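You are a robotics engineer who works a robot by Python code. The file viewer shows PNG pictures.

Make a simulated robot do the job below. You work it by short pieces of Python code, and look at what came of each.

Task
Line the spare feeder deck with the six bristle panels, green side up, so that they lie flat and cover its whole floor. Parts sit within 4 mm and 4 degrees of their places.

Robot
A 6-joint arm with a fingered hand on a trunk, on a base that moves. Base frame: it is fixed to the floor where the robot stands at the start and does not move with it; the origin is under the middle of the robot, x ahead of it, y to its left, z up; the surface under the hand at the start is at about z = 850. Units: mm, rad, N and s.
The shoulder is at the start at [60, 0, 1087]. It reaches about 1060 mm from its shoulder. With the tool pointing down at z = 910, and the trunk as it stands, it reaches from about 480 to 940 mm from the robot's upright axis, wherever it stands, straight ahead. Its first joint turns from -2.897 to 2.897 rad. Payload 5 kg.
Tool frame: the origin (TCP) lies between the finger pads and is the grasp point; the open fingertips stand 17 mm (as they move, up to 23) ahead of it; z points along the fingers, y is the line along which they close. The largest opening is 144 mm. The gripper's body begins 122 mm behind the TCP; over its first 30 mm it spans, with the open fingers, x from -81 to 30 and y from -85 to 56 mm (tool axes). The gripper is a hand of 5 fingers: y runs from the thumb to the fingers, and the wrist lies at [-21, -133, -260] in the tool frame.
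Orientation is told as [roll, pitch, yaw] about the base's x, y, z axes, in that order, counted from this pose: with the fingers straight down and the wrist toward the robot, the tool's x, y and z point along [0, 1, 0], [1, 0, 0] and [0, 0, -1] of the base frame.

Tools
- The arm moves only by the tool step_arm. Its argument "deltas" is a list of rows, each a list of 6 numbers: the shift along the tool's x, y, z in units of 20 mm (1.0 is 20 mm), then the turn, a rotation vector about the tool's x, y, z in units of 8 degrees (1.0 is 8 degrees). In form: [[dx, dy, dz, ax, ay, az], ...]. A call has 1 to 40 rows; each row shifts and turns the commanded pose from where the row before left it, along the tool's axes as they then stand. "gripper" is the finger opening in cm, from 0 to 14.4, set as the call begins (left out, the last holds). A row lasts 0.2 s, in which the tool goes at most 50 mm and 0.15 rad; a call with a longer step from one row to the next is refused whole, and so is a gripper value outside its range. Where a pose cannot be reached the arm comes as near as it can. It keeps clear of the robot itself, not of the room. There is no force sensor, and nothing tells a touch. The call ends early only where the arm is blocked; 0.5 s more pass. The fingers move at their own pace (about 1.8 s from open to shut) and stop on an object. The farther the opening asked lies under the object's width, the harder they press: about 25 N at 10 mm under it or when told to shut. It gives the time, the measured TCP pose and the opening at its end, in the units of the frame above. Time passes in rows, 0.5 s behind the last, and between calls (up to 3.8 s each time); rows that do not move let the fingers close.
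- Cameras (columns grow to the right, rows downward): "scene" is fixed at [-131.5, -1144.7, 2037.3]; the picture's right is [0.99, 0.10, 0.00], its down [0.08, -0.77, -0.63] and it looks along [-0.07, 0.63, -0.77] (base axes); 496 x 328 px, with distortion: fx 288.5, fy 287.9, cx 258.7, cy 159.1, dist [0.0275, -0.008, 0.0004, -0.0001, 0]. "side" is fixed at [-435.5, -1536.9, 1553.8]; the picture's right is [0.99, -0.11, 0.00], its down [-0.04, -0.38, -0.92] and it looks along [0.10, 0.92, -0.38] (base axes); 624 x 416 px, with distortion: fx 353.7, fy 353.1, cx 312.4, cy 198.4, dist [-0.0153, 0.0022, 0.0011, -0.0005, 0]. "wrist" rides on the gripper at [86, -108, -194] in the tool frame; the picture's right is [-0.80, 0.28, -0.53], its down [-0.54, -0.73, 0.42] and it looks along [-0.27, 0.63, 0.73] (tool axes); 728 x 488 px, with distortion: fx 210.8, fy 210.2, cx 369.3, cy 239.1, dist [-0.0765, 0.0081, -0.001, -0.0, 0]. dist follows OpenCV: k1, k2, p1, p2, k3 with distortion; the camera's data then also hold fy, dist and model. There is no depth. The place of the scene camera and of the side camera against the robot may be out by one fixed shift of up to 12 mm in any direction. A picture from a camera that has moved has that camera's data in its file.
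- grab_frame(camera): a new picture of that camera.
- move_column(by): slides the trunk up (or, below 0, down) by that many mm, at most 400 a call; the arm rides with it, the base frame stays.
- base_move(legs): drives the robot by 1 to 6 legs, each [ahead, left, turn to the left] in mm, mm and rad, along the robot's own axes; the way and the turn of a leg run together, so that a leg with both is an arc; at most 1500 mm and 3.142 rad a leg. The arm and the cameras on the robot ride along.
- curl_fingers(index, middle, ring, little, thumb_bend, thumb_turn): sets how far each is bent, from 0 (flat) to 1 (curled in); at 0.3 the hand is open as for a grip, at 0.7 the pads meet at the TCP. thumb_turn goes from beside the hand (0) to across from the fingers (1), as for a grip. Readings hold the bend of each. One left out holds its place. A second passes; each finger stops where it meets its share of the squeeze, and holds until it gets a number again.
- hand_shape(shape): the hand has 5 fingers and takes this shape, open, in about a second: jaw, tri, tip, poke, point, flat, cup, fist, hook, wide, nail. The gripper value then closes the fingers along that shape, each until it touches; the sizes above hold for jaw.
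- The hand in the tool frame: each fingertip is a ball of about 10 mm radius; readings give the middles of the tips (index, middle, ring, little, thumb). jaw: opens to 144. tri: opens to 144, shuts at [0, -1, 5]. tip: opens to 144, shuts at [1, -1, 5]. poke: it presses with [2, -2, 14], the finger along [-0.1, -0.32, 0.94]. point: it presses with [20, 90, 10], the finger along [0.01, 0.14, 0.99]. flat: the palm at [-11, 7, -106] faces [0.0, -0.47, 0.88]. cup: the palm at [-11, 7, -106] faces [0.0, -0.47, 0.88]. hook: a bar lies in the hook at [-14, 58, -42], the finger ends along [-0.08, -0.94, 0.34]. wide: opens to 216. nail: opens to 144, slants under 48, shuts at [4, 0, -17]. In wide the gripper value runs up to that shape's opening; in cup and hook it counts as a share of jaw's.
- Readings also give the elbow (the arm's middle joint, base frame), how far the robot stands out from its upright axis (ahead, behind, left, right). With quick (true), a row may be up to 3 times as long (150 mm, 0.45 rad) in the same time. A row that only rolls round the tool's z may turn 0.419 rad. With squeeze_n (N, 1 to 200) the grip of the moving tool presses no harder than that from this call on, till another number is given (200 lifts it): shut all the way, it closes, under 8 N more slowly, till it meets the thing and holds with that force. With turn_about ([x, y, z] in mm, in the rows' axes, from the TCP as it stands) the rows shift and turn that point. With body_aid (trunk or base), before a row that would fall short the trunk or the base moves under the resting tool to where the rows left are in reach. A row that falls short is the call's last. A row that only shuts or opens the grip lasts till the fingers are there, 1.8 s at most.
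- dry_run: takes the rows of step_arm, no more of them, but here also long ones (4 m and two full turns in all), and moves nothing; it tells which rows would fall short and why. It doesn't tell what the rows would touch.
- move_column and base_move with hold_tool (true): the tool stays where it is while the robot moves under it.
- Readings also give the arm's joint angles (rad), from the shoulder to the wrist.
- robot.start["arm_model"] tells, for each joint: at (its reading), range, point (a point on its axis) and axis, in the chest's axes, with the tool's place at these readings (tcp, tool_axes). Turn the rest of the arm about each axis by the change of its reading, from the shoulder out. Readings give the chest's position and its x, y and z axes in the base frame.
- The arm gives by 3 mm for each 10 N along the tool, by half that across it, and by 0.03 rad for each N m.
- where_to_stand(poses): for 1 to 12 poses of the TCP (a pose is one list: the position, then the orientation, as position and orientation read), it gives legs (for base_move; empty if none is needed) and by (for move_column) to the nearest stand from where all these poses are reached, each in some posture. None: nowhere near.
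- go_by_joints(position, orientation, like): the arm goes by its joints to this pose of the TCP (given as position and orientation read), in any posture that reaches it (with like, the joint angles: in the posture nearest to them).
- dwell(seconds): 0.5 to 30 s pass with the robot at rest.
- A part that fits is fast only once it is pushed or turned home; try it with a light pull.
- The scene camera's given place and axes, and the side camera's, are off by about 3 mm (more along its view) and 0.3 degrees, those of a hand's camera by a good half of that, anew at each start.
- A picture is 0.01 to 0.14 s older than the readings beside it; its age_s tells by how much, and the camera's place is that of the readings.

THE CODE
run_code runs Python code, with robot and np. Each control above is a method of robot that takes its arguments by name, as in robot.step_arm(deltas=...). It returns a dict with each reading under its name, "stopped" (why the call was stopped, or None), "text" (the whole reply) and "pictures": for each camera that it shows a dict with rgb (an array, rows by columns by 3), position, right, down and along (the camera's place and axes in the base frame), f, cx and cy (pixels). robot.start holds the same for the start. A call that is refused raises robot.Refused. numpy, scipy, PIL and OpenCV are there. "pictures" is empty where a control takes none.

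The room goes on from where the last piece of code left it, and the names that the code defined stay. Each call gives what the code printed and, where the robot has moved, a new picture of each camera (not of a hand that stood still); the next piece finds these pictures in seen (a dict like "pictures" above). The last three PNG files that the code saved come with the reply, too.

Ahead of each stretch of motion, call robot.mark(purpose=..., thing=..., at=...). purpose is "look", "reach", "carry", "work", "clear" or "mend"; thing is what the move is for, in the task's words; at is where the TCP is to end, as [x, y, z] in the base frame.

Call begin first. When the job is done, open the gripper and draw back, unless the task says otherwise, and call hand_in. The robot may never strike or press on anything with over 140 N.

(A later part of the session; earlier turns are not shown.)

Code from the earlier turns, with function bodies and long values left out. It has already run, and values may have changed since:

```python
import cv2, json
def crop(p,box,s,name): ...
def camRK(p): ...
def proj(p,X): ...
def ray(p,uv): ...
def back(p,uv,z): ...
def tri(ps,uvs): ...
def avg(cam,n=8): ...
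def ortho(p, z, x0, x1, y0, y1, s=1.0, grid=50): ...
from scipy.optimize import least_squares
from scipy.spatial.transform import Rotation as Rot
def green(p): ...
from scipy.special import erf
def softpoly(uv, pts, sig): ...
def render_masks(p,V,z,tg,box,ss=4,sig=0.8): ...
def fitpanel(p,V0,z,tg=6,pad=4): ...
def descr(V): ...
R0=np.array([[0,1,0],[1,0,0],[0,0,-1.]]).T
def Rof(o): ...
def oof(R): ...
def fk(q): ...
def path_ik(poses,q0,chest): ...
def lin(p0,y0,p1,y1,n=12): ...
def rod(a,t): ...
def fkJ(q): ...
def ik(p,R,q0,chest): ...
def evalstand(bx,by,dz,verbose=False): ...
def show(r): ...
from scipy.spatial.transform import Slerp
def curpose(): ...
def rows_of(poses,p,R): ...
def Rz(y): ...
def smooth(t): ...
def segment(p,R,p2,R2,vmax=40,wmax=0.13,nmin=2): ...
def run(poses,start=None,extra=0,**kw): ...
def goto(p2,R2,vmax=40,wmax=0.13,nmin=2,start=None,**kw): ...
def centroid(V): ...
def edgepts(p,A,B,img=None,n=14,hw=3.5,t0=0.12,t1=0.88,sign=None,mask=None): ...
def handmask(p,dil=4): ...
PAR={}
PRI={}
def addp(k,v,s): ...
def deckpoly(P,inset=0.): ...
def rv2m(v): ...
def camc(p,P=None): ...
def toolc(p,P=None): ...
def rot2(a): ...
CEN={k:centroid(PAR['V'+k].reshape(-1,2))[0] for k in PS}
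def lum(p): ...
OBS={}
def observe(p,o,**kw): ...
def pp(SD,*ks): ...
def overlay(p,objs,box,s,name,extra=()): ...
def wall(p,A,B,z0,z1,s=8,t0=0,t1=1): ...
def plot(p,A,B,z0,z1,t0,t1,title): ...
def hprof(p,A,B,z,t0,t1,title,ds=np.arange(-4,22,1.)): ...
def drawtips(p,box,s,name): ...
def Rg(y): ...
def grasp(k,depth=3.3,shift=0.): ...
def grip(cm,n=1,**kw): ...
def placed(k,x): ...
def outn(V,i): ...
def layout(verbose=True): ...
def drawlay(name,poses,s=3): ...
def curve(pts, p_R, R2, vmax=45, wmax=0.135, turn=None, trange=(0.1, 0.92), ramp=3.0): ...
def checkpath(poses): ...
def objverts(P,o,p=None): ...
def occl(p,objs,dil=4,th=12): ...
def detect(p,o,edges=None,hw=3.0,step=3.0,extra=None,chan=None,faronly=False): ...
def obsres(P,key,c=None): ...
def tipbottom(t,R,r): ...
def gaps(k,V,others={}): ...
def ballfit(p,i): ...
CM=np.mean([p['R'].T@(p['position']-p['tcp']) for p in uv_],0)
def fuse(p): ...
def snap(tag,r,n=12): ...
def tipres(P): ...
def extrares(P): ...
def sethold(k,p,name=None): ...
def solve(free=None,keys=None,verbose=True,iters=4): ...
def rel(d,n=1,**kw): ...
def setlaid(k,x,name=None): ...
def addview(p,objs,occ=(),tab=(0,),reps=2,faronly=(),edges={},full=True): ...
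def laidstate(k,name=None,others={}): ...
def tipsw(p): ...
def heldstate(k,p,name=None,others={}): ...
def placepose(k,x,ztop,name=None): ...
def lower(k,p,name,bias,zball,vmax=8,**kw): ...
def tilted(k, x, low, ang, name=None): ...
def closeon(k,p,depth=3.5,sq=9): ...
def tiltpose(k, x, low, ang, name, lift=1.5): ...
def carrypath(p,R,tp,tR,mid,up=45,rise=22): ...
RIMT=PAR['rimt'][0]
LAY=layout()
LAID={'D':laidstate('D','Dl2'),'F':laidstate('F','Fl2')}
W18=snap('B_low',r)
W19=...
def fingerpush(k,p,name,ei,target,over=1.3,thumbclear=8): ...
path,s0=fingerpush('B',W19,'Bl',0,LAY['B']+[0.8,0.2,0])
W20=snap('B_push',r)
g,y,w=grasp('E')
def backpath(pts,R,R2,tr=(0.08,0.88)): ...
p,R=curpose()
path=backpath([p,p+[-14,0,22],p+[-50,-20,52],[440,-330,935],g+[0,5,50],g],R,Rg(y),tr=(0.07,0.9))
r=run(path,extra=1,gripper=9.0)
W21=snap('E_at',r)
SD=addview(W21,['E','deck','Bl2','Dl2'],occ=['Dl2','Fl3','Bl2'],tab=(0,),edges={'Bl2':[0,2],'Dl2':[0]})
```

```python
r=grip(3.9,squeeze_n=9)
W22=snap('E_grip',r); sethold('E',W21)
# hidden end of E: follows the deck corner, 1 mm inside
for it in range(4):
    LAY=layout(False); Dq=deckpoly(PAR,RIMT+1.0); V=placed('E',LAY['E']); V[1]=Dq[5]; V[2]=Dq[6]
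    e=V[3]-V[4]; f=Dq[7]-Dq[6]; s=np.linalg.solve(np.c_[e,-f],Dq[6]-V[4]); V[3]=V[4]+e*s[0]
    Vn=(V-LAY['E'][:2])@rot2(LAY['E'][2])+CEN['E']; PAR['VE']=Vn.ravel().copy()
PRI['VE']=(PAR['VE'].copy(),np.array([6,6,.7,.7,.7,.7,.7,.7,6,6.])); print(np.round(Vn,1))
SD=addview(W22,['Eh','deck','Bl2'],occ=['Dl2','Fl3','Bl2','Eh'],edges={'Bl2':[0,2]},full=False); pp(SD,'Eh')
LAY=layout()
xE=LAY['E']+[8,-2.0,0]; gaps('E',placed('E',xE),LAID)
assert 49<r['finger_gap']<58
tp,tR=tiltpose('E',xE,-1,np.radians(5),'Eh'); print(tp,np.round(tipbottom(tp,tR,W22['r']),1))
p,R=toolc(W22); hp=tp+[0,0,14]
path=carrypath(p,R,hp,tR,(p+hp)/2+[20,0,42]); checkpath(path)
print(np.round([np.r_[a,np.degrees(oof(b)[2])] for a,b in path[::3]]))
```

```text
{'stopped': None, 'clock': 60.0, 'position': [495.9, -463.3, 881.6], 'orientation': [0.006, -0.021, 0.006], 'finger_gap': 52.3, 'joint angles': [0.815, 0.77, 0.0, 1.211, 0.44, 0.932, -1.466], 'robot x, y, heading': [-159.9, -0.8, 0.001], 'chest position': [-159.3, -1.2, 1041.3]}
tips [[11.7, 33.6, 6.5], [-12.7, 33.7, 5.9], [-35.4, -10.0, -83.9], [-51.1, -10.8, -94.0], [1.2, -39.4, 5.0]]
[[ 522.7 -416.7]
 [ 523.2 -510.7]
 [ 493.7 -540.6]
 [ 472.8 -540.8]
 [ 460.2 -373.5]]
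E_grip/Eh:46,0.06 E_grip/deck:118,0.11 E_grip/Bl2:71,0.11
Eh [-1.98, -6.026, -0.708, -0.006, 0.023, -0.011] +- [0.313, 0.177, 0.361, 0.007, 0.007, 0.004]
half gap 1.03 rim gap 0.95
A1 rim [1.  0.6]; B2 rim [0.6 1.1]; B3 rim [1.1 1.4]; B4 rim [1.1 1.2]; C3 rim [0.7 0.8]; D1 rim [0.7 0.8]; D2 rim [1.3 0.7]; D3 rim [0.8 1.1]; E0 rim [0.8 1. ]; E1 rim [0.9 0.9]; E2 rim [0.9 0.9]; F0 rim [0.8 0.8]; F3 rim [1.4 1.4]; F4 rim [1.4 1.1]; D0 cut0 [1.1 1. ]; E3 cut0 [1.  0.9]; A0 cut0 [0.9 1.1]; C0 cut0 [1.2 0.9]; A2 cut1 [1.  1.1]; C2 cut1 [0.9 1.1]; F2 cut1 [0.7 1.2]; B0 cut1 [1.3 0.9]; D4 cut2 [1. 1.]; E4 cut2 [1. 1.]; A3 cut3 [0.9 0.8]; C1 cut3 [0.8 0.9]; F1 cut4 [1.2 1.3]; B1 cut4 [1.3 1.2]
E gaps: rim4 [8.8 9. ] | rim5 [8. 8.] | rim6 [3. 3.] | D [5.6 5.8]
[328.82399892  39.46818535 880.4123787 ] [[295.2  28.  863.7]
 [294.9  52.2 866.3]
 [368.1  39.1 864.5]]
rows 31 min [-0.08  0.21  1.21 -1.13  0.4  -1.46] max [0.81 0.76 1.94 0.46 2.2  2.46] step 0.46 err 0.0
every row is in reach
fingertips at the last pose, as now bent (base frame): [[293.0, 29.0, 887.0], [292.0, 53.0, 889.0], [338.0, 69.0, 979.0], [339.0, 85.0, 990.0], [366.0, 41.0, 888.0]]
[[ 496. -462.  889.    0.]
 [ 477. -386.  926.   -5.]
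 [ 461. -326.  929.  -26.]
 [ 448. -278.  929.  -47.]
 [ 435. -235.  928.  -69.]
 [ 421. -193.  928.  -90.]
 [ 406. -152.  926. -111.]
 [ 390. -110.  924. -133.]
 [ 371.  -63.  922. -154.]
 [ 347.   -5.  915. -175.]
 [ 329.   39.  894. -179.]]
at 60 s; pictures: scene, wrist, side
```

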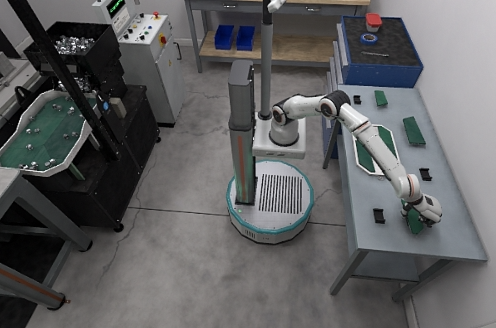

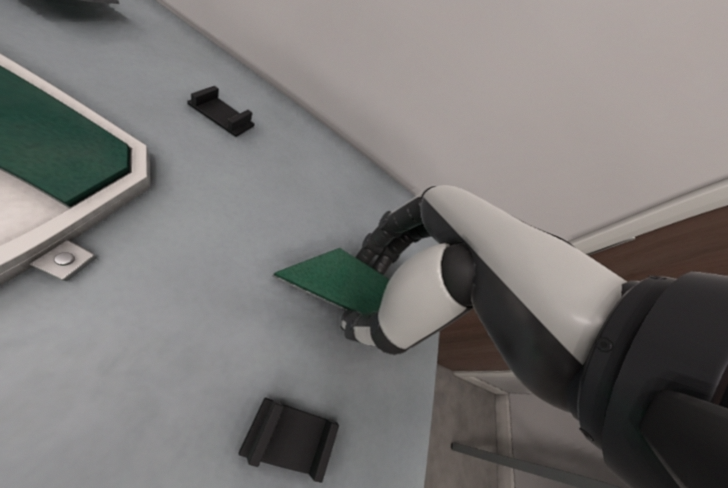

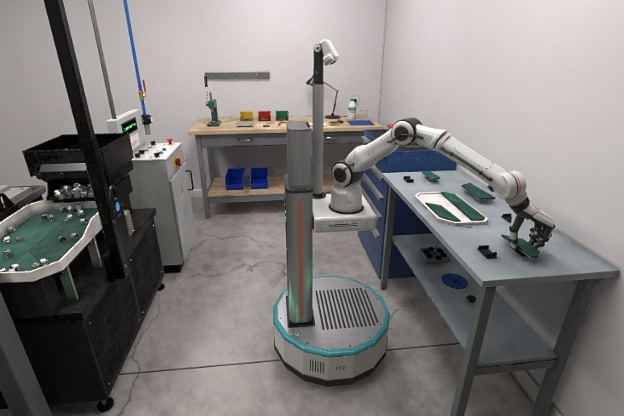

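```python
xE=LAY['E']+[8,-2.0,0]
tp,tR=tiltpose('E',xE,1,np.radians(7),'Eh',lift=3.2); print(tp,np.round(tipbottom(tp,tR,W22['r']),1))
hp=tp+[0,0,11]
path=carrypath(p,R,hp,tR,(p+hp)/2+[20,0,42],rise=28); checkpath(path)
robot.mark(purpose='carry',thing='fourth bristle panel to the near-left corner of the deck',at=[float(v) for v in tp])
r=run(path,start=(p,R),extra=1)
W23=snap('E_hover',r); sethold('E',W21,'Eh2'); PAR['Eh2']=PAR['Eh'].copy()
SD=addview(W23,['Eh2','deck','din','Bl2','Dl2','Fl3'],occ=['Dl2','Fl3','Bl2','Eh2'],edges={'Bl2':[0,4],'Fl3':[2,3],'Dl2':[0,1,2,3]},faronly=['Bl2','Fl3'])
pp(SD,'zp','zr','zl','Eh','Eh2','vE_hover'); RIMT=PAR['rimt'][0]; LAY=layout(False)
LAID={'D':laidstate('D','Dl2'),'F':laidstate('F','Fl3')}; LAID['B']=laidstate('B','Bl2',LAID)
X=heldstate('E',W23,'Eh2',LAID)
overlay(W23,['Eh2','deck','din','Fl3','Dl2','Bl2'],(0,60,520,488),2.8,'a.png')
```

```text
[328.82399892  43.06437674 883.89723555] [[295.2  30.4 869.7]
 [294.9  54.7 867.2]
 [368.1  41.5 868.2]]
rows 31 min [-0.18  0.18  1.21 -1.13  0.39 -1.46] max [0.81 0.76 1.98 0.47 2.18 2.64] step 0.44 err 0.0
every row is in reach
fingertips at the last pose, as now bent (base frame): [[293.0, 31.0, 890.0], [292.0, 55.0, 887.0], [338.0, 90.0, 972.0], [339.0, 107.0, 979.0], [366.0, 43.0, 889.0]]
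{'stopped': None, 'clock': 67.6, 'position': [326.4, 44.0, 892.9], 'orientation': [0.126, -0.024, -3.135], 'finger_gap': 51.3, 'joint angles': [-0.173, 0.506, 0.0, 1.625, -0.705, 2.086, 2.641], 'robot x, y, heading': [-159.9, -0.8, 0.001], 'chest position': [-159.5, 0.8, 1040.2]}
tips [[13.3, 34.6, 4.7], [-12.7, 33.7, 5.9], [-34.6, -6.0, -93.2], [-51.8, -7.9, -100.0], [1.2, -38.9, 3.4]]
miss [-2.4  0.9 -2. ] [ 0.0021  0.0002 -0.0001]
E_hover/Eh2:39,0.13 E_hover/deck:232,0.09 E_hover/din:37,0.69 E_hover/Bl2:96,0.10 E_hover/Dl2:128,0.10 E_hover/Fl3:49,0.06 E_hover/tab:120,0.22
zp [880.815] +- [0.6]
zr [865.919] +- [0.596]
zl [870.366] +- [0.603]
Eh [-1.943, -5.995, -0.944, -0.006, 0.023, -0.01] +- [0.365, 0.249, 0.733, 0.008, 0.007, 0.005]
Eh2 [-3.061, -5.298, -0.763, -0.003, 0.017, -0.011] +- [0.372, 0.264, 0.733, 0.008, 0.007, 0.005]
vE_hover [0.06, -0.6116, -0.0858, -0.0012, 0.0007, -0.0012] +- [0.177, 0.188, 0.151, 0.001, 0.001, 0.001]
D laid off nominal [-0.623 -0.355 -0.003] [-0.092  0.001 -0.001]
D gaps: rim2 [0.2 0.3] | rim3 [ 0.3 -0. ] | rim4 [0.1 0.7]
F laid off nominal [0.528 0.382 0.008] [ 0.027  0.    -0.   ]
F gaps: rim0 [ 0.5 -0.2] | rim6 [1.3 1.2] | rim7 [1.2 0.5]
B laid off nominal [0.773 0.114 0.   ] [ 0.027  0.    -0.001]
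B gaps: rim0 [-0.2  0.3] | rim1 [0.6 1. ] | rim2 [1.2 1.4] | F [2.9 2.5]
E off nominal [ 6.366e+00  3.500e-01 -2.000e-03] top z [898.6 886.9 883.1 883.  903.6] tip bottoms [881.5 876.9 879.4]
E gaps: rim4 [7.2 7.4] | rim5 [5.2 5.5] | rim6 [1.2 1.6] | D [6.5 6.8]
at 68 s; pictures: scene, wrist, side, a.png
```

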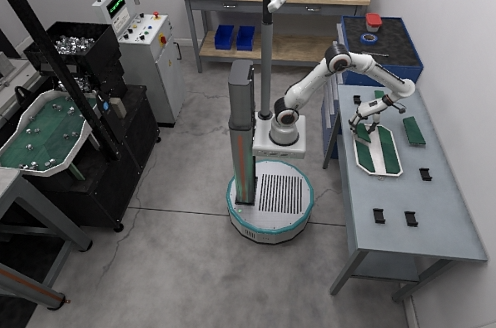

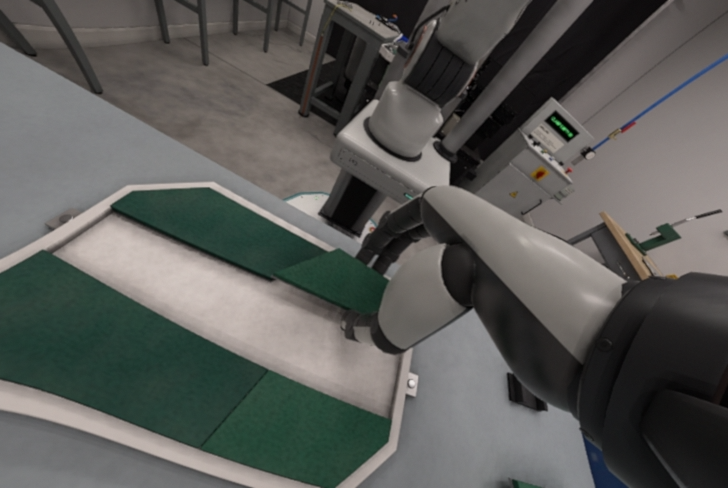

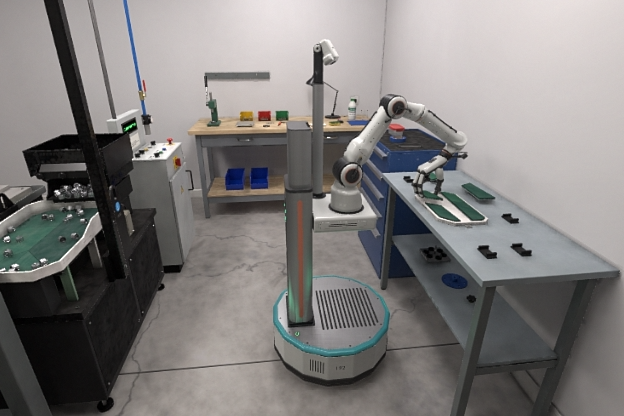

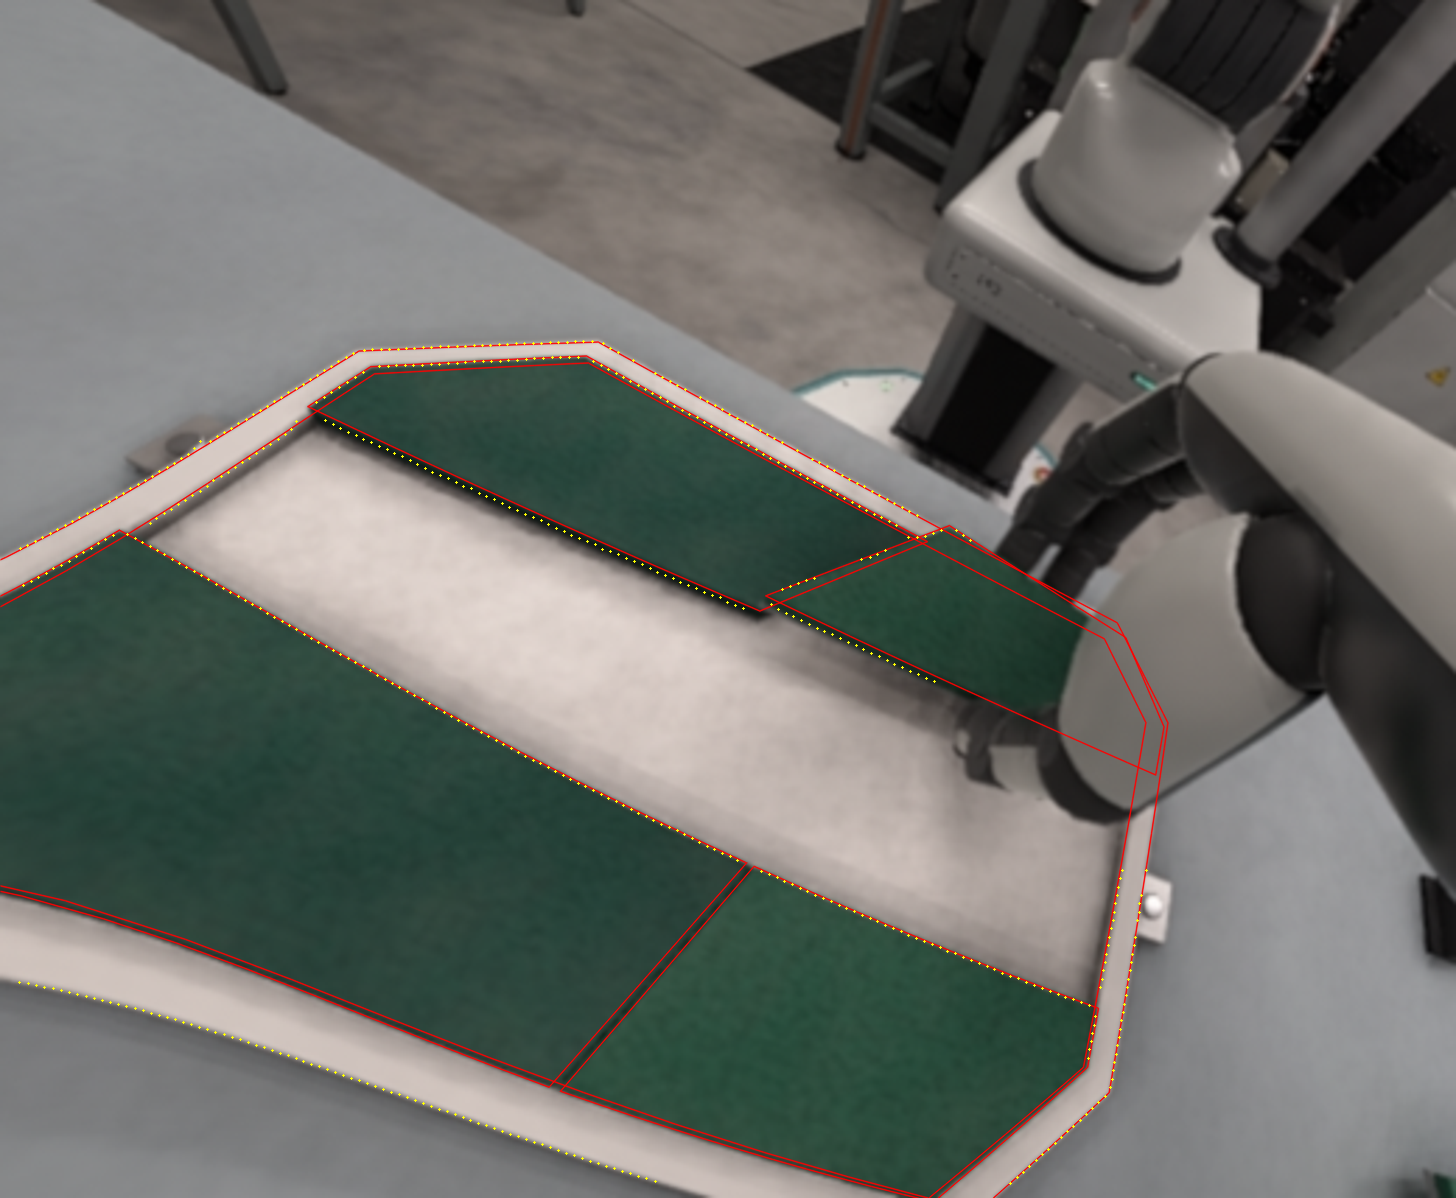

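```python
OBS.pop(('E_hover','din'))
xE=LAY['E']+[8,-2.3,0]
tp,tR=tiltpose('E',xE,1,np.radians(7),'Eh2',lift=3.2); print(np.round(tipbottom(tp,tR,W23['r']),1))
r=goto(tp,tR,start=toolc(W23),vmax=8,extra=1)
W24=snap('E_low',r); sethold('E',W21,'Eh3'); PAR['Eh3']=PAR['Eh2'].copy()
kw=dict(edges={'Bl2':[0,4],'Fl3':[2,3],'Dl2':[0,1,2,3]},faronly=['Bl2','Fl3'],full=False)
SD=addview(W24,['Eh3','deck','Bl2','Dl2','Fl3'],occ=['Dl2','Fl3','Bl2','Eh3'],**kw); pp(SD,'Eh3')
X=heldstate('E',W24,'Eh3',LAID)
Di=deckpoly(PAR,RIMT); mg=min(outn(Di,d)@(Di[d]-v) for d in range(8) for v in X[:,:2]); print('min gap',mg)
if mg>0.3 and X[:,2].min()<876:
    r=grip(9.0)
    W25=snap('E_rel',r); setlaid('E',xE)
    SD=addview(W25,['El','deck','Bl2','Dl2','Fl3'],occ=['Dl2','Fl3','Bl2','El'],**kw)
    pp(SD,'El'); laidstate('E','El',LAID)
    overlay(W25,['El','deck','din','Dl2'],(220,180,440,400),5,'a.png'); crop(W25,(220,180,440,400),5,'b.png')
```

```text
[[293.4  29.4 871.4]
 [294.   55.1 866.9]
 [366.8  42.1 869.9]]
{'stopped': None, 'clock': 68.3, 'position': [329.8, 43.1, 883.9], 'orientation': [0.127, -0.018, -3.127], 'finger_gap': 51.3, 'joint angles': [-0.171, 0.517, 0.0, 1.632, -0.693, 2.049, 2.655], 'robot x, y, heading': [-159.9, -0.8, 0.001], 'chest position': [-159.5, 0.8, 1040.2]}
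tips [[13.3, 34.6, 4.7], [-12.7, 33.7, 5.9], [-34.6, -6.0, -93.2], [-51.8, -7.9, -100.0], [1.2, -38.9, 3.4]]
miss [ 1.9 -0.4  0.1] [-0.0017  0.0004  0.0078]
E_low/Eh3:45,0.07 E_low/deck:238,0.04 E_low/Bl2:98,0.08 E_low/Dl2:130,0.13 E_low/Fl3:50,0.04 E_low/tab:124,0.15
Eh3 [-2.77, -5.158, -1.007, -0.006, 0.023, -0.009] +- [0.315, 0.182, 0.361, 0.007, 0.007, 0.004]
E off nominal [ 8.381 -1.5    0.009] top z [888.  876.4 873.  873.2 893.6] tip bottoms [871.2 866.7 869.6]
E gaps: rim4 [9.7 9. ] | rim5 [7.9 7.7] | rim6 [3.  3.2] | D [6.1 7.2]
min gap 3.016251524596839
{'stopped': None, 'clock': 70.0, 'position': [329.7, 43.3, 884.2], 'orientation': [0.128, -0.018, -3.129], 'finger_gap': 90.9, 'joint angles': [-0.171, 0.517, 0.0, 1.632, -0.691, 2.047, 2.655], 'robot x, y, heading': [-159.9, -0.8, 0.001], 'chest position': [-159.6, 0.8, 1040.2]}
tips [[12.8, 55.8, 5.7], [-11.4, 55.1, 6.1], [-34.8, -10.4, -80.5], [-50.8, -10.8, -87.8], [0.2, -56.2, 4.4]]
E_rel/El:64,0.09 E_rel/deck:244,0.04 E_rel/Bl2:98,0.08 E_rel/Dl2:134,0.11 E_rel/Fl3:50,0.06 E_rel/tab:125,0.10
El [331.662, 47.149, 3.102, -0.012, -0.0, -0.0] +- [0.224, 0.257, 0.004, 0.148, 0.002, 0.002]
E laid off nominal [ 8.748 -1.784 -0.037] [-0.012 -0.    -0.   ]
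E gaps: rim4 [ 7.7 11.4] | rim5 [ 8.6 10.2] | rim6 [2.9 4.1] | D [5.6 3.1]
at 70 s; pictures: scene, wrist, side, a.png, b.png
```

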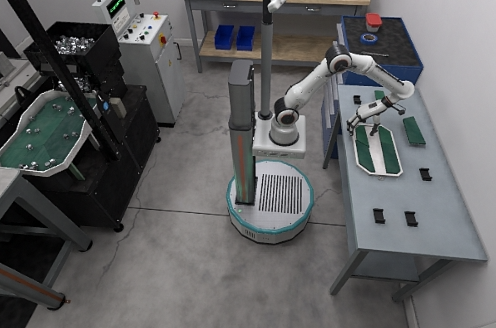

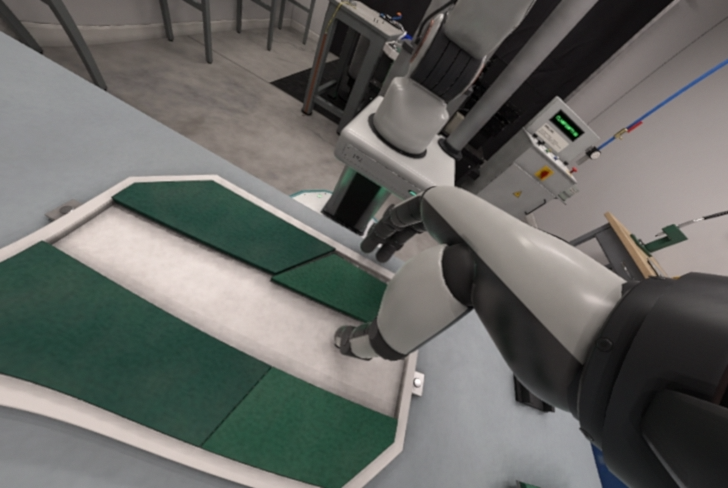

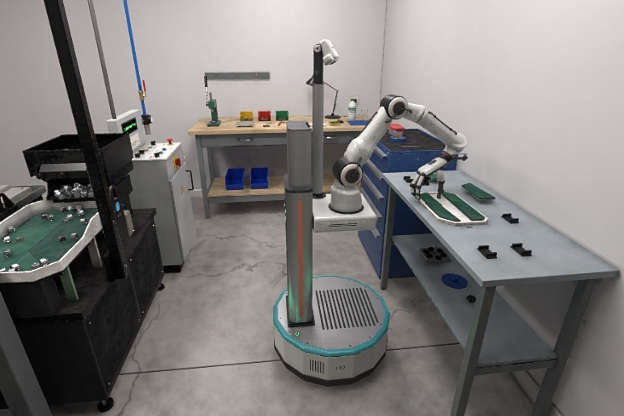

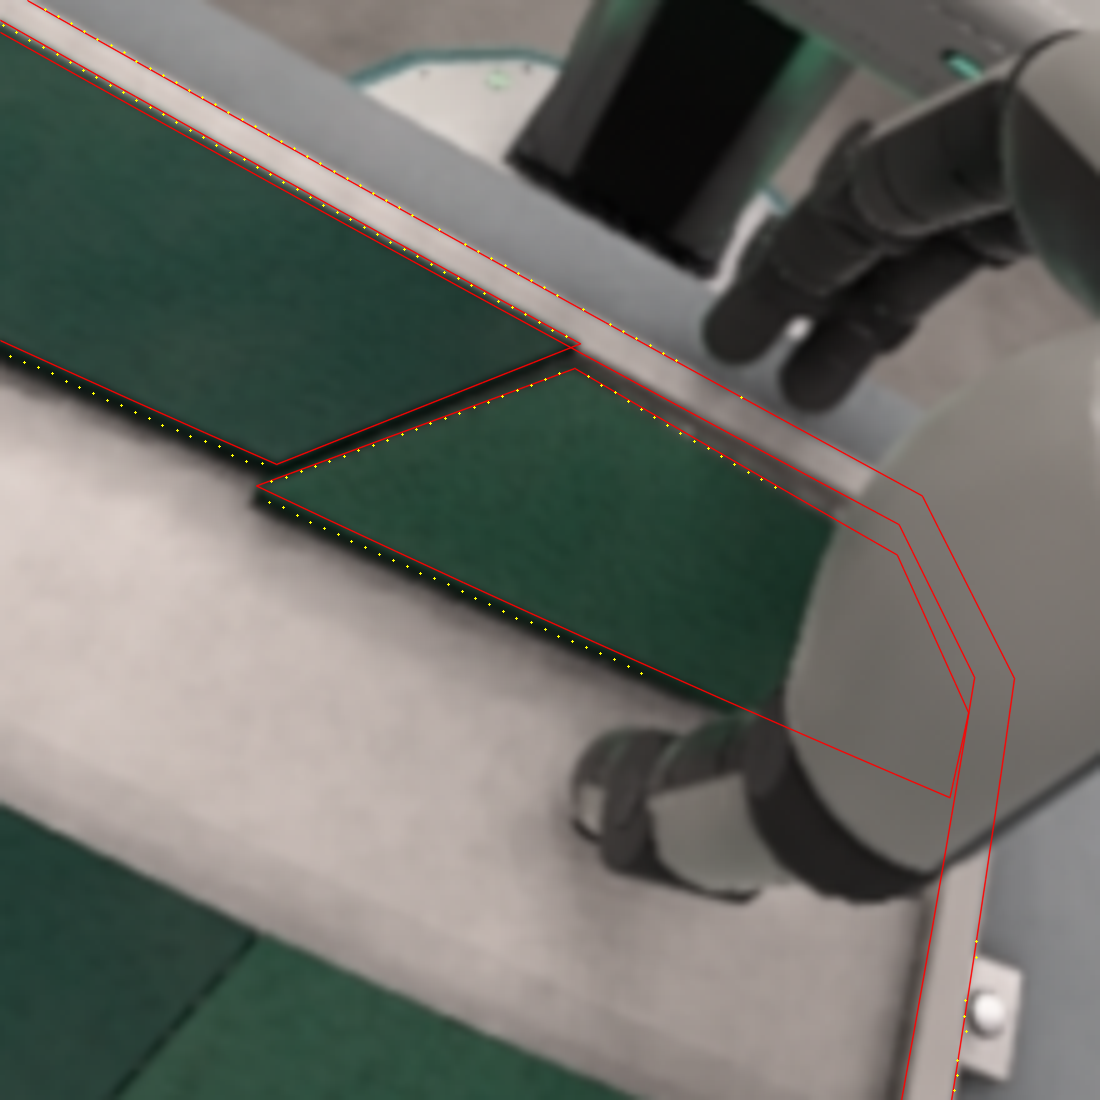

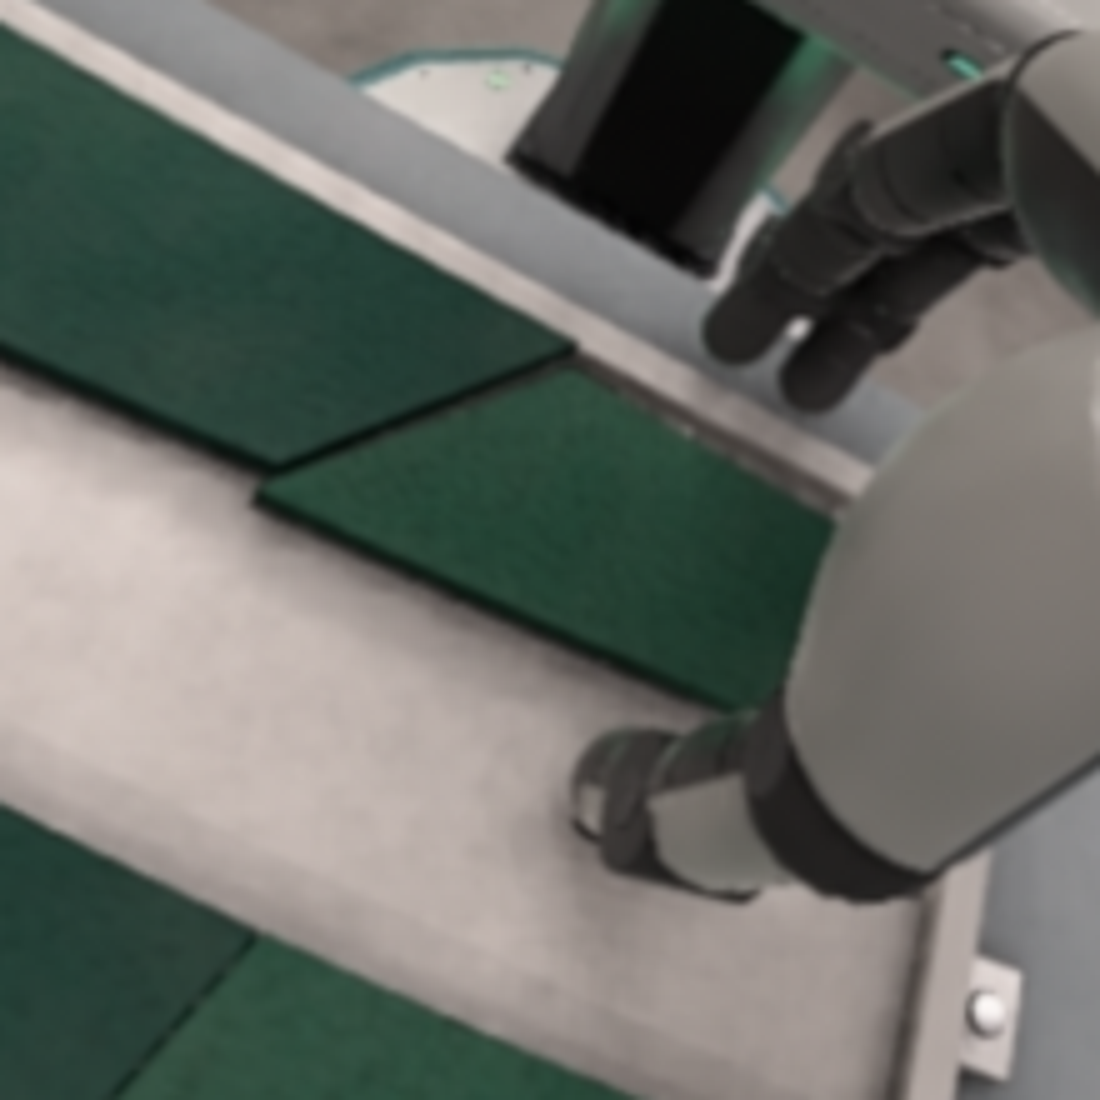

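```python
def thumbpush(k,p,name,ei,target,over=1.0):
    t,R=toolc(p); V=placed(k,PAR[name][:3]); Vt=placed(k,target); n=outn(Vt,ei)
    y0=np.arctan2((R@R0.T)[1,0],(R@R0.T)[0,0]); R2=Rg(y0)
    Tl=np.array(p['r']['fingertips'])[[0,1,4]]; mid=Tl[2]; m0=t+R@mid
    e=V[(ei+1)%len(V)]-V[ei]; u=(m0[:2]-V[ei])@e/(e@e)
    c0=V[ei]+u*e+outn(V,ei)*11; c1=Vt[ei]+u*(Vt[(ei+1)%len(V)]-Vt[ei])+n*(10-over)
    z=PAR['zl'][0]+1.2; a=np.r_[c0,z]-R2@mid; b=np.r_[c1,z]-R2@mid
    sl=Slerp([0,1],Rot.from_matrix([R,R2])); L=np.linalg.norm(b-a); nn=max(2,int(np.ceil(L/5)))
    path=[(t+(a-t)*[.25,.25,.05],sl(.35).as_matrix()),(t+(a-t)*[.65,.65,.5],sl(.8).as_matrix()),(a,R2)]+[(a+(b-a)*s,R2) for s in (1-(1-np.arange(1,nn+1)/nn)**1.4)]
    for q,Rq in path: print(np.round(q,1),np.round((q+Tl@Rq.T).ravel(),0))
    return path,(t,R)
path,s0=thumbpush('E',W25,'El',3,LAY['E']+[-0.9,0.2,0])
robot.mark(purpose='work',thing='slide the fourth bristle panel into the deck corner',at=[float(v) for v in path[-1][0]])
r=run(path,start=s0,extra=1)
W26=snap('E_push',r); setlaid('E',LAY['E']+[-0.8,0.2,0],'El2')
kw['edges']['El2']=[0,3]
SD=addview(W26,['El2','deck','Bl2','Dl2','Fl3'],occ=['Dl2','Fl3','Bl2','El2'],**kw)
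LAID['D']=laidstate('D','Dl2'); LAID['E']=laidstate('E','El2',LAID)
overlay(W26,['El2','deck','din','Dl2'],(220,180,440,400),5,'a.png'); crop(W26,(220,180,440,400),5,'b.png')
```

```text
[324.9  42.4 883.4] [269.  28. 880. 270.  52. 877. 381.  43. 878.]
[319.1  41.9 880.3] [263.  28. 876. 264.  52. 875. 375.  42. 875.]
[313.9  41.5 876.8] [258.  28. 872. 259.  52. 871. 370.  42. 872.]
[309.   43.  876.8] [253.  29. 872. 254.  54. 871. 365.  43. 872.]
[304.9  44.1 876.8] [249.  31. 872. 250.  55. 871. 361.  45. 872.]
[302.5  44.8 876.8] [247.  31. 872. 247.  56. 871. 359.  45. 872.]
{'stopped': None, 'clock': 71.6, 'position': [303.6, 45.2, 877.2], 'orientation': [-0.001, -0.011, -3.134], 'finger_gap': 91.1, 'joint angles': [-0.124, 0.44, 0.0, 1.752, -0.565, 1.955, 2.597], 'robot x, y, heading': [-159.9, -0.8, 0.001], 'chest position': [-159.6, 0.7, 1040.2]}
tips [[12.8, 55.8, 5.7], [-11.4, 56.0, 5.8], [-35.0, -10.9, -78.7], [-52.6, -12.0, -87.4], [0.9, -56.8, 3.7]]
miss [1.1 0.4 0.4] [ 0.001  -0.003  -0.0054]
E_push/El2:43,0.13 E_push/deck:172,0.03 E_push/Dl2:174,0.11 E_push/Fl3:6,0.04 E_push/tab:127,0.12
D laid off nominal [-0.734 -0.03  -0.001] [-0.019 -0.     0.   ]
D gaps: rim2 [0.6 0.7] | rim3 [0.6 0.1] | rim4 [0.1 0.4]
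E laid off nominal [-0.742 -2.416 -0.003] [-0.029  0.    -0.   ]
E gaps: rim4 [-0.1  0.4] | rim5 [1.9 2.1] | rim6 [3.4 3.8] | D [-0.2 -0.4]
at 72 s; pictures: scene, wrist, side, a.png, b.png
```

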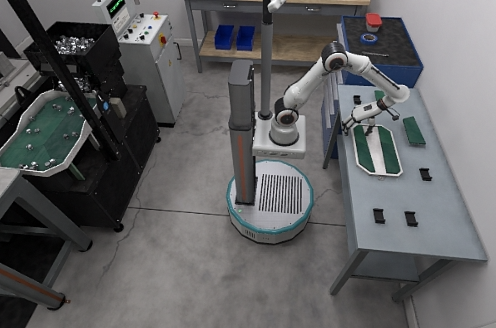

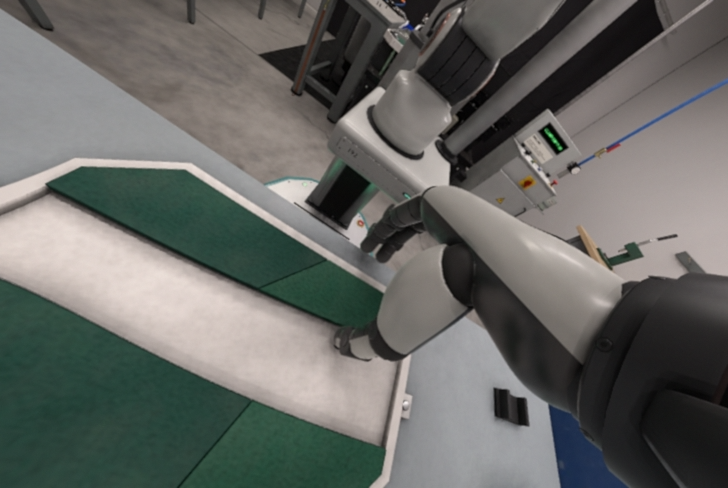

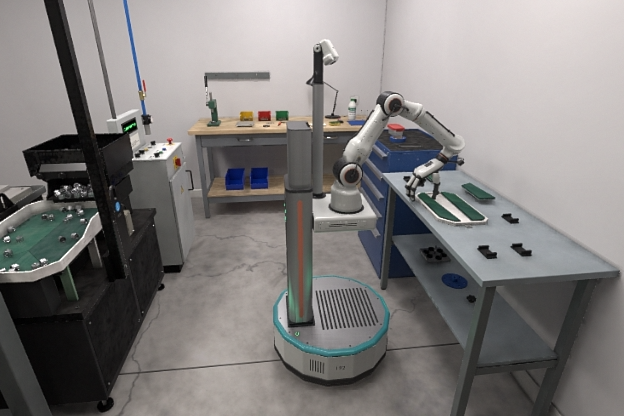

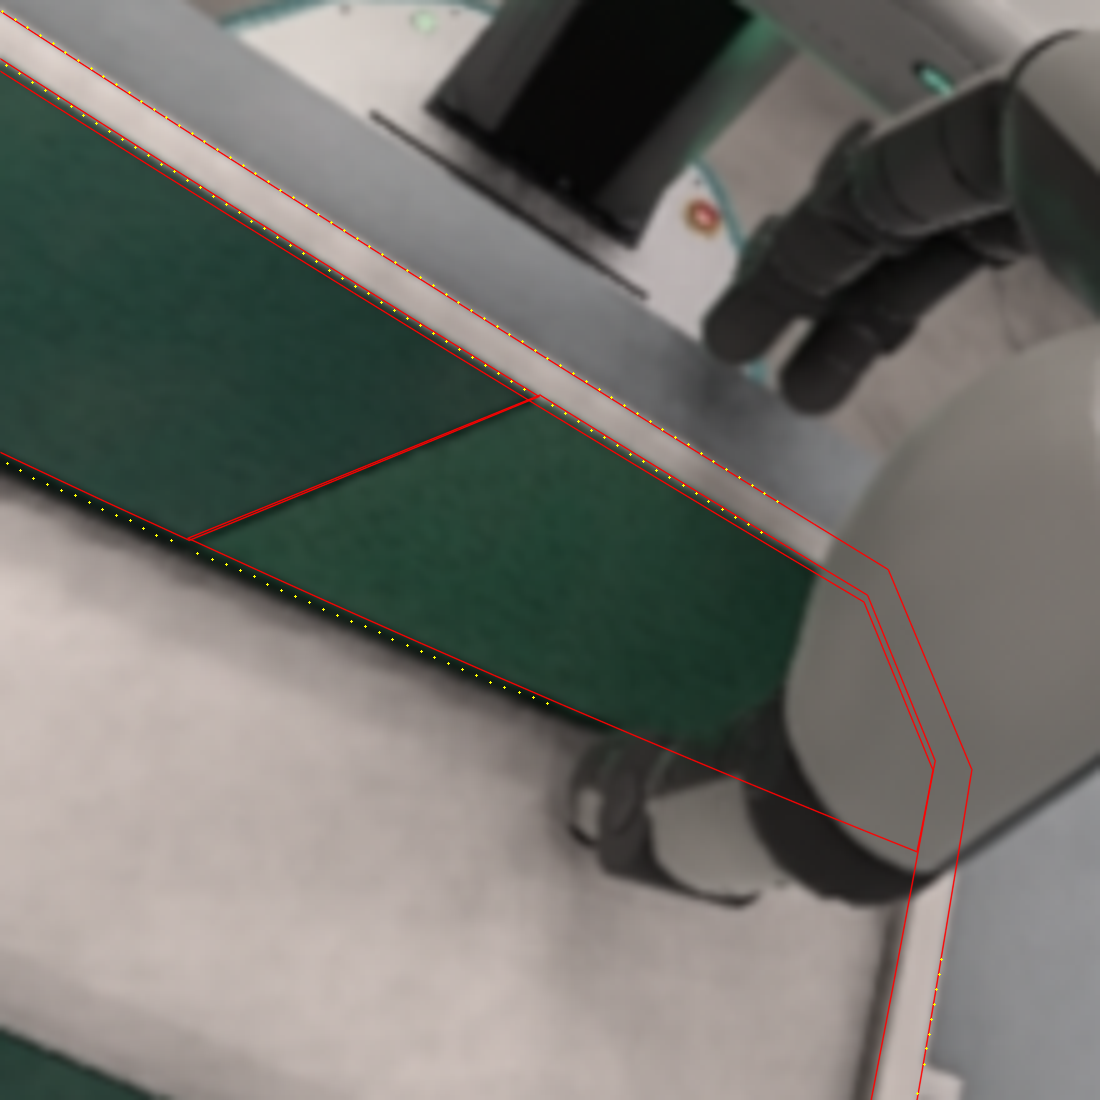

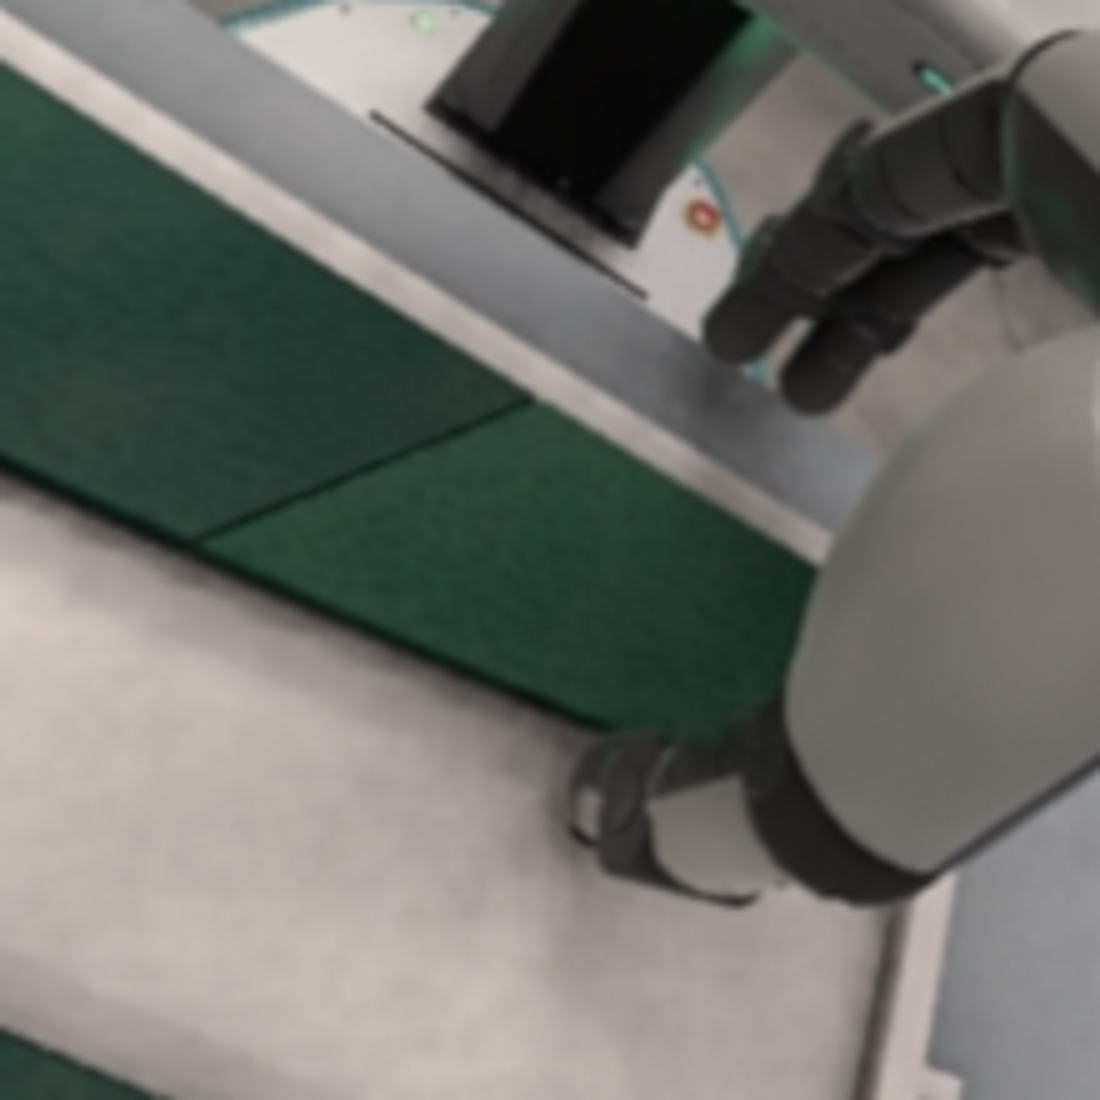

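```python
def seam(p,V,i,t0=.15,t1=.85,ds=np.arange(-6,8.01,.5),show_=True):
    c=camc(p); A,B=V[i],V[(i+1)%len(V)]; n=outn(V,i); ts=np.linspace(t0,t1,80)
    X=np.zeros((len(ds),80,3)); X[...,:2]=A+(B-A)*ts[:,None]+ds[:,None,None]*n; X[...,2]=PAR['zl'][0]
    uv=proj(c,X).astype(np.float32); pr=cv2.remap(p['rgbf'],uv[...,0],uv[...,1],cv2.INTER_CUBIC)[...,1].mean(1)
    f=least_squares(lambda x:x[0]+(x[1]-x[0])*.5*(1+erf((ds-x[2])/x[3]/1.414))-x[4]*np.exp(-.5*((ds-x[2])/x[3])**2)-pr,[pr[0],pr[-1],ds[pr.argmin()],1.5,20]).x
    if show_: print('seam centre %.2f mm outside the edge, sigma %.2f, dark width ~%.2f'%(f[2],f[3],f[4]*f[3]*2.507/((f[0]+f[1])/2-15)))
    return f
seam(W26,LAID['D'],4); seam(W23,LAID['F'],1); seam(W25,LAID['F'],1); seam(W25,LAID['D'],4)
g,y,w=grasp('A'); g[2]-=0.4; print(g,np.degrees(y),w)
p,R=curpose()
path=backpath([p,p+[10,0,22],p+[30,5,55],[470,75,938],g+[-5,0,52],g],R,Rg(y),tr=(0.07,0.88))
checkpath(path); print(np.round([np.r_[a,np.degrees(oof(b)[2])] for a,b in path[::2]]))
print('max x of camera',max((a+b@CM)[0] for a,b in path),'wrist',max((a+b@[-21,-133,-260])[0] for a,b in path))
```

```text
seam centre 0.41 mm outside the edge, sigma 0.85, dark width ~0.99
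seam centre 0.68 mm outside the edge, sigma 0.75, dark width ~0.75
seam centre 0.46 mm outside the edge, sigma 0.74, dark width ~0.77
seam centre 1.62 mm outside the edge, sigma 1.54, dark width ~3.28
[616.99468043  92.34835133 882.4154568 ] 4.2558793096222685 75.58942055699168
rows 29 min [-0.38  0.31  1.51 -1.13  0.41 -0.04] max [-0.11  0.54  1.78 -0.16  2.18  2.59] step 0.33 err 0.0
every row is in reach
fingertips at the last pose, as now bent (base frame): [[670.0, 111.0, 877.0], [672.0, 86.0, 878.0], [608.0, 58.0, 961.0], [607.0, 41.0, 970.0], [559.0, 90.0, 877.0]]
[[ 307.   45.  884. -180.]
 [ 324.   48.  916. -173.]
 [ 349.   53.  929. -157.]
 [ 373.   57.  933. -142.]
 [ 396.   62.  935. -127.]
 [ 417.   65.  936. -112.]
 [ 438.   69.  936.  -97.]
 [ 458.   72.  937.  -82.]
 [ 479.   75.  937.  -67.]
 [ 500.   78.  937.  -52.]
 [ 522.   81.  937.  -37.]
 [ 546.   84.  936.  -22.]
 [ 574.   88.  932.   -7.]
 [ 608.   92.  909.    4.]
 [ 617.   92.  882.    4.]]
max x of camera 539.2090119537186 wrist 482.3029986035234
at 72 s; pictures: scene, wrist, side
```

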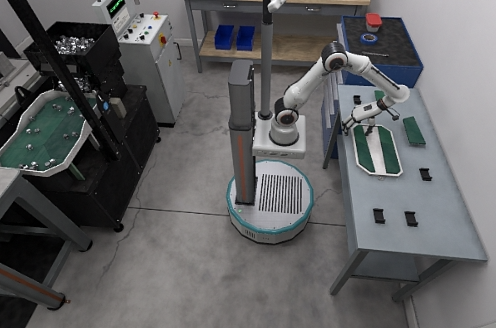

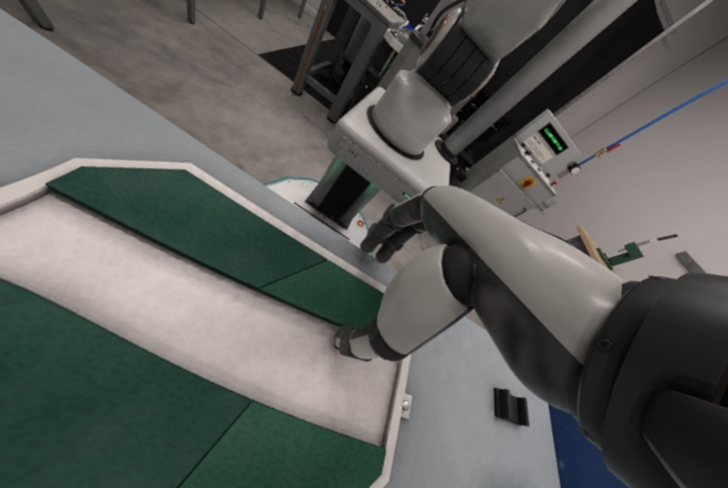

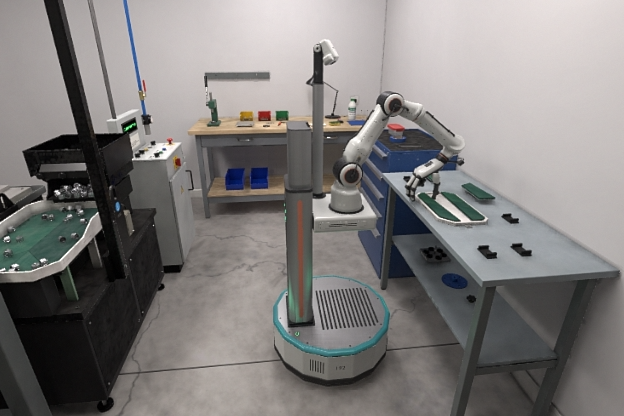

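```python
PAR['El2'][1]=LAY['E'][1]-0.9; PAR['El2'][0]+=0.05; PRI['El2']=(PAR['El2'].copy(),np.array([3,.5,.04,.15,.002,.002]))
robot.mark(purpose='reach',thing='fifth bristle panel (middle-left place)',at=[float(v) for v in g])
r=run(path,extra=1,gripper=10.8)
W27=snap('A_at',r)
SD=addview(W27,['A','C','deck','Bl2','Fl3'],occ=['Dl2','Fl3','Bl2','El2'],tab=(),edges={'Bl2':[2],'Fl3':[0,4]},faronly=['Bl2','Fl3'])
pp(SD,'zp','vA_at','VA','VC'); print(grasp('A'),toolc(W27)[0])
overlay(W27,['A','C','deck','din','Bl2','Fl3'],(0,0,600,488),2.3,'a.png')
```

```text
{'stopped': None, 'clock': 77.9, 'position': [617.0, 92.2, 881.7], 'orientation': [0.0, -0.009, 0.076], 'finger_gap': 109.2, 'joint angles': [-0.103, 0.538, 0.0, 1.588, -0.152, 0.415, -0.04], 'robot x, y, heading': [-159.9, -0.8, 0.001], 'chest position': [-159.1, 0.8, 1040.2]}
tips [[12.4, 63.7, 5.9], [-12.4, 63.9, 5.1], [-35.0, -10.9, -78.7], [-52.6, -12.0, -87.4], [-0.3, -65.6, 3.6]]
miss [ 0.  -0.1 -0.7] [-0.0004  0.005   0.0017]
A_at/A:81,0.10 A_at/C:49,0.09 A_at/deck:117,0.06
zp [880.546] +- [0.585]
vA_at [-0.3349, 0.444, -0.04, 0.0001, -0.0002, 0.0] +- [0.125, 0.127, 0.155, 0.001, 0.001, 0.0]
VA [646.124, 213.423, 662.359, -4.455, 577.094, -5.424, 581.859, 183.35] +- [0.227, 0.22, 0.243, 0.207, 0.164, 0.178, 0.179, 0.193]
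VC [510.909, 437.718, 520.213, 318.97, 455.766, 289.003, 459.608, 437.425] +- [0.226, 0.235, 0.18, 0.181, 0.168, 0.172, 0.219, 0.26]
(array([617.21427469,  92.32961197, 882.54600563]), np.float64(0.07437465099438778), np.float64(75.656421353304)) [616.60105018  93.17762572 882.2099391 ]
at 78 s; pictures: scene, wrist, side, a.png
```

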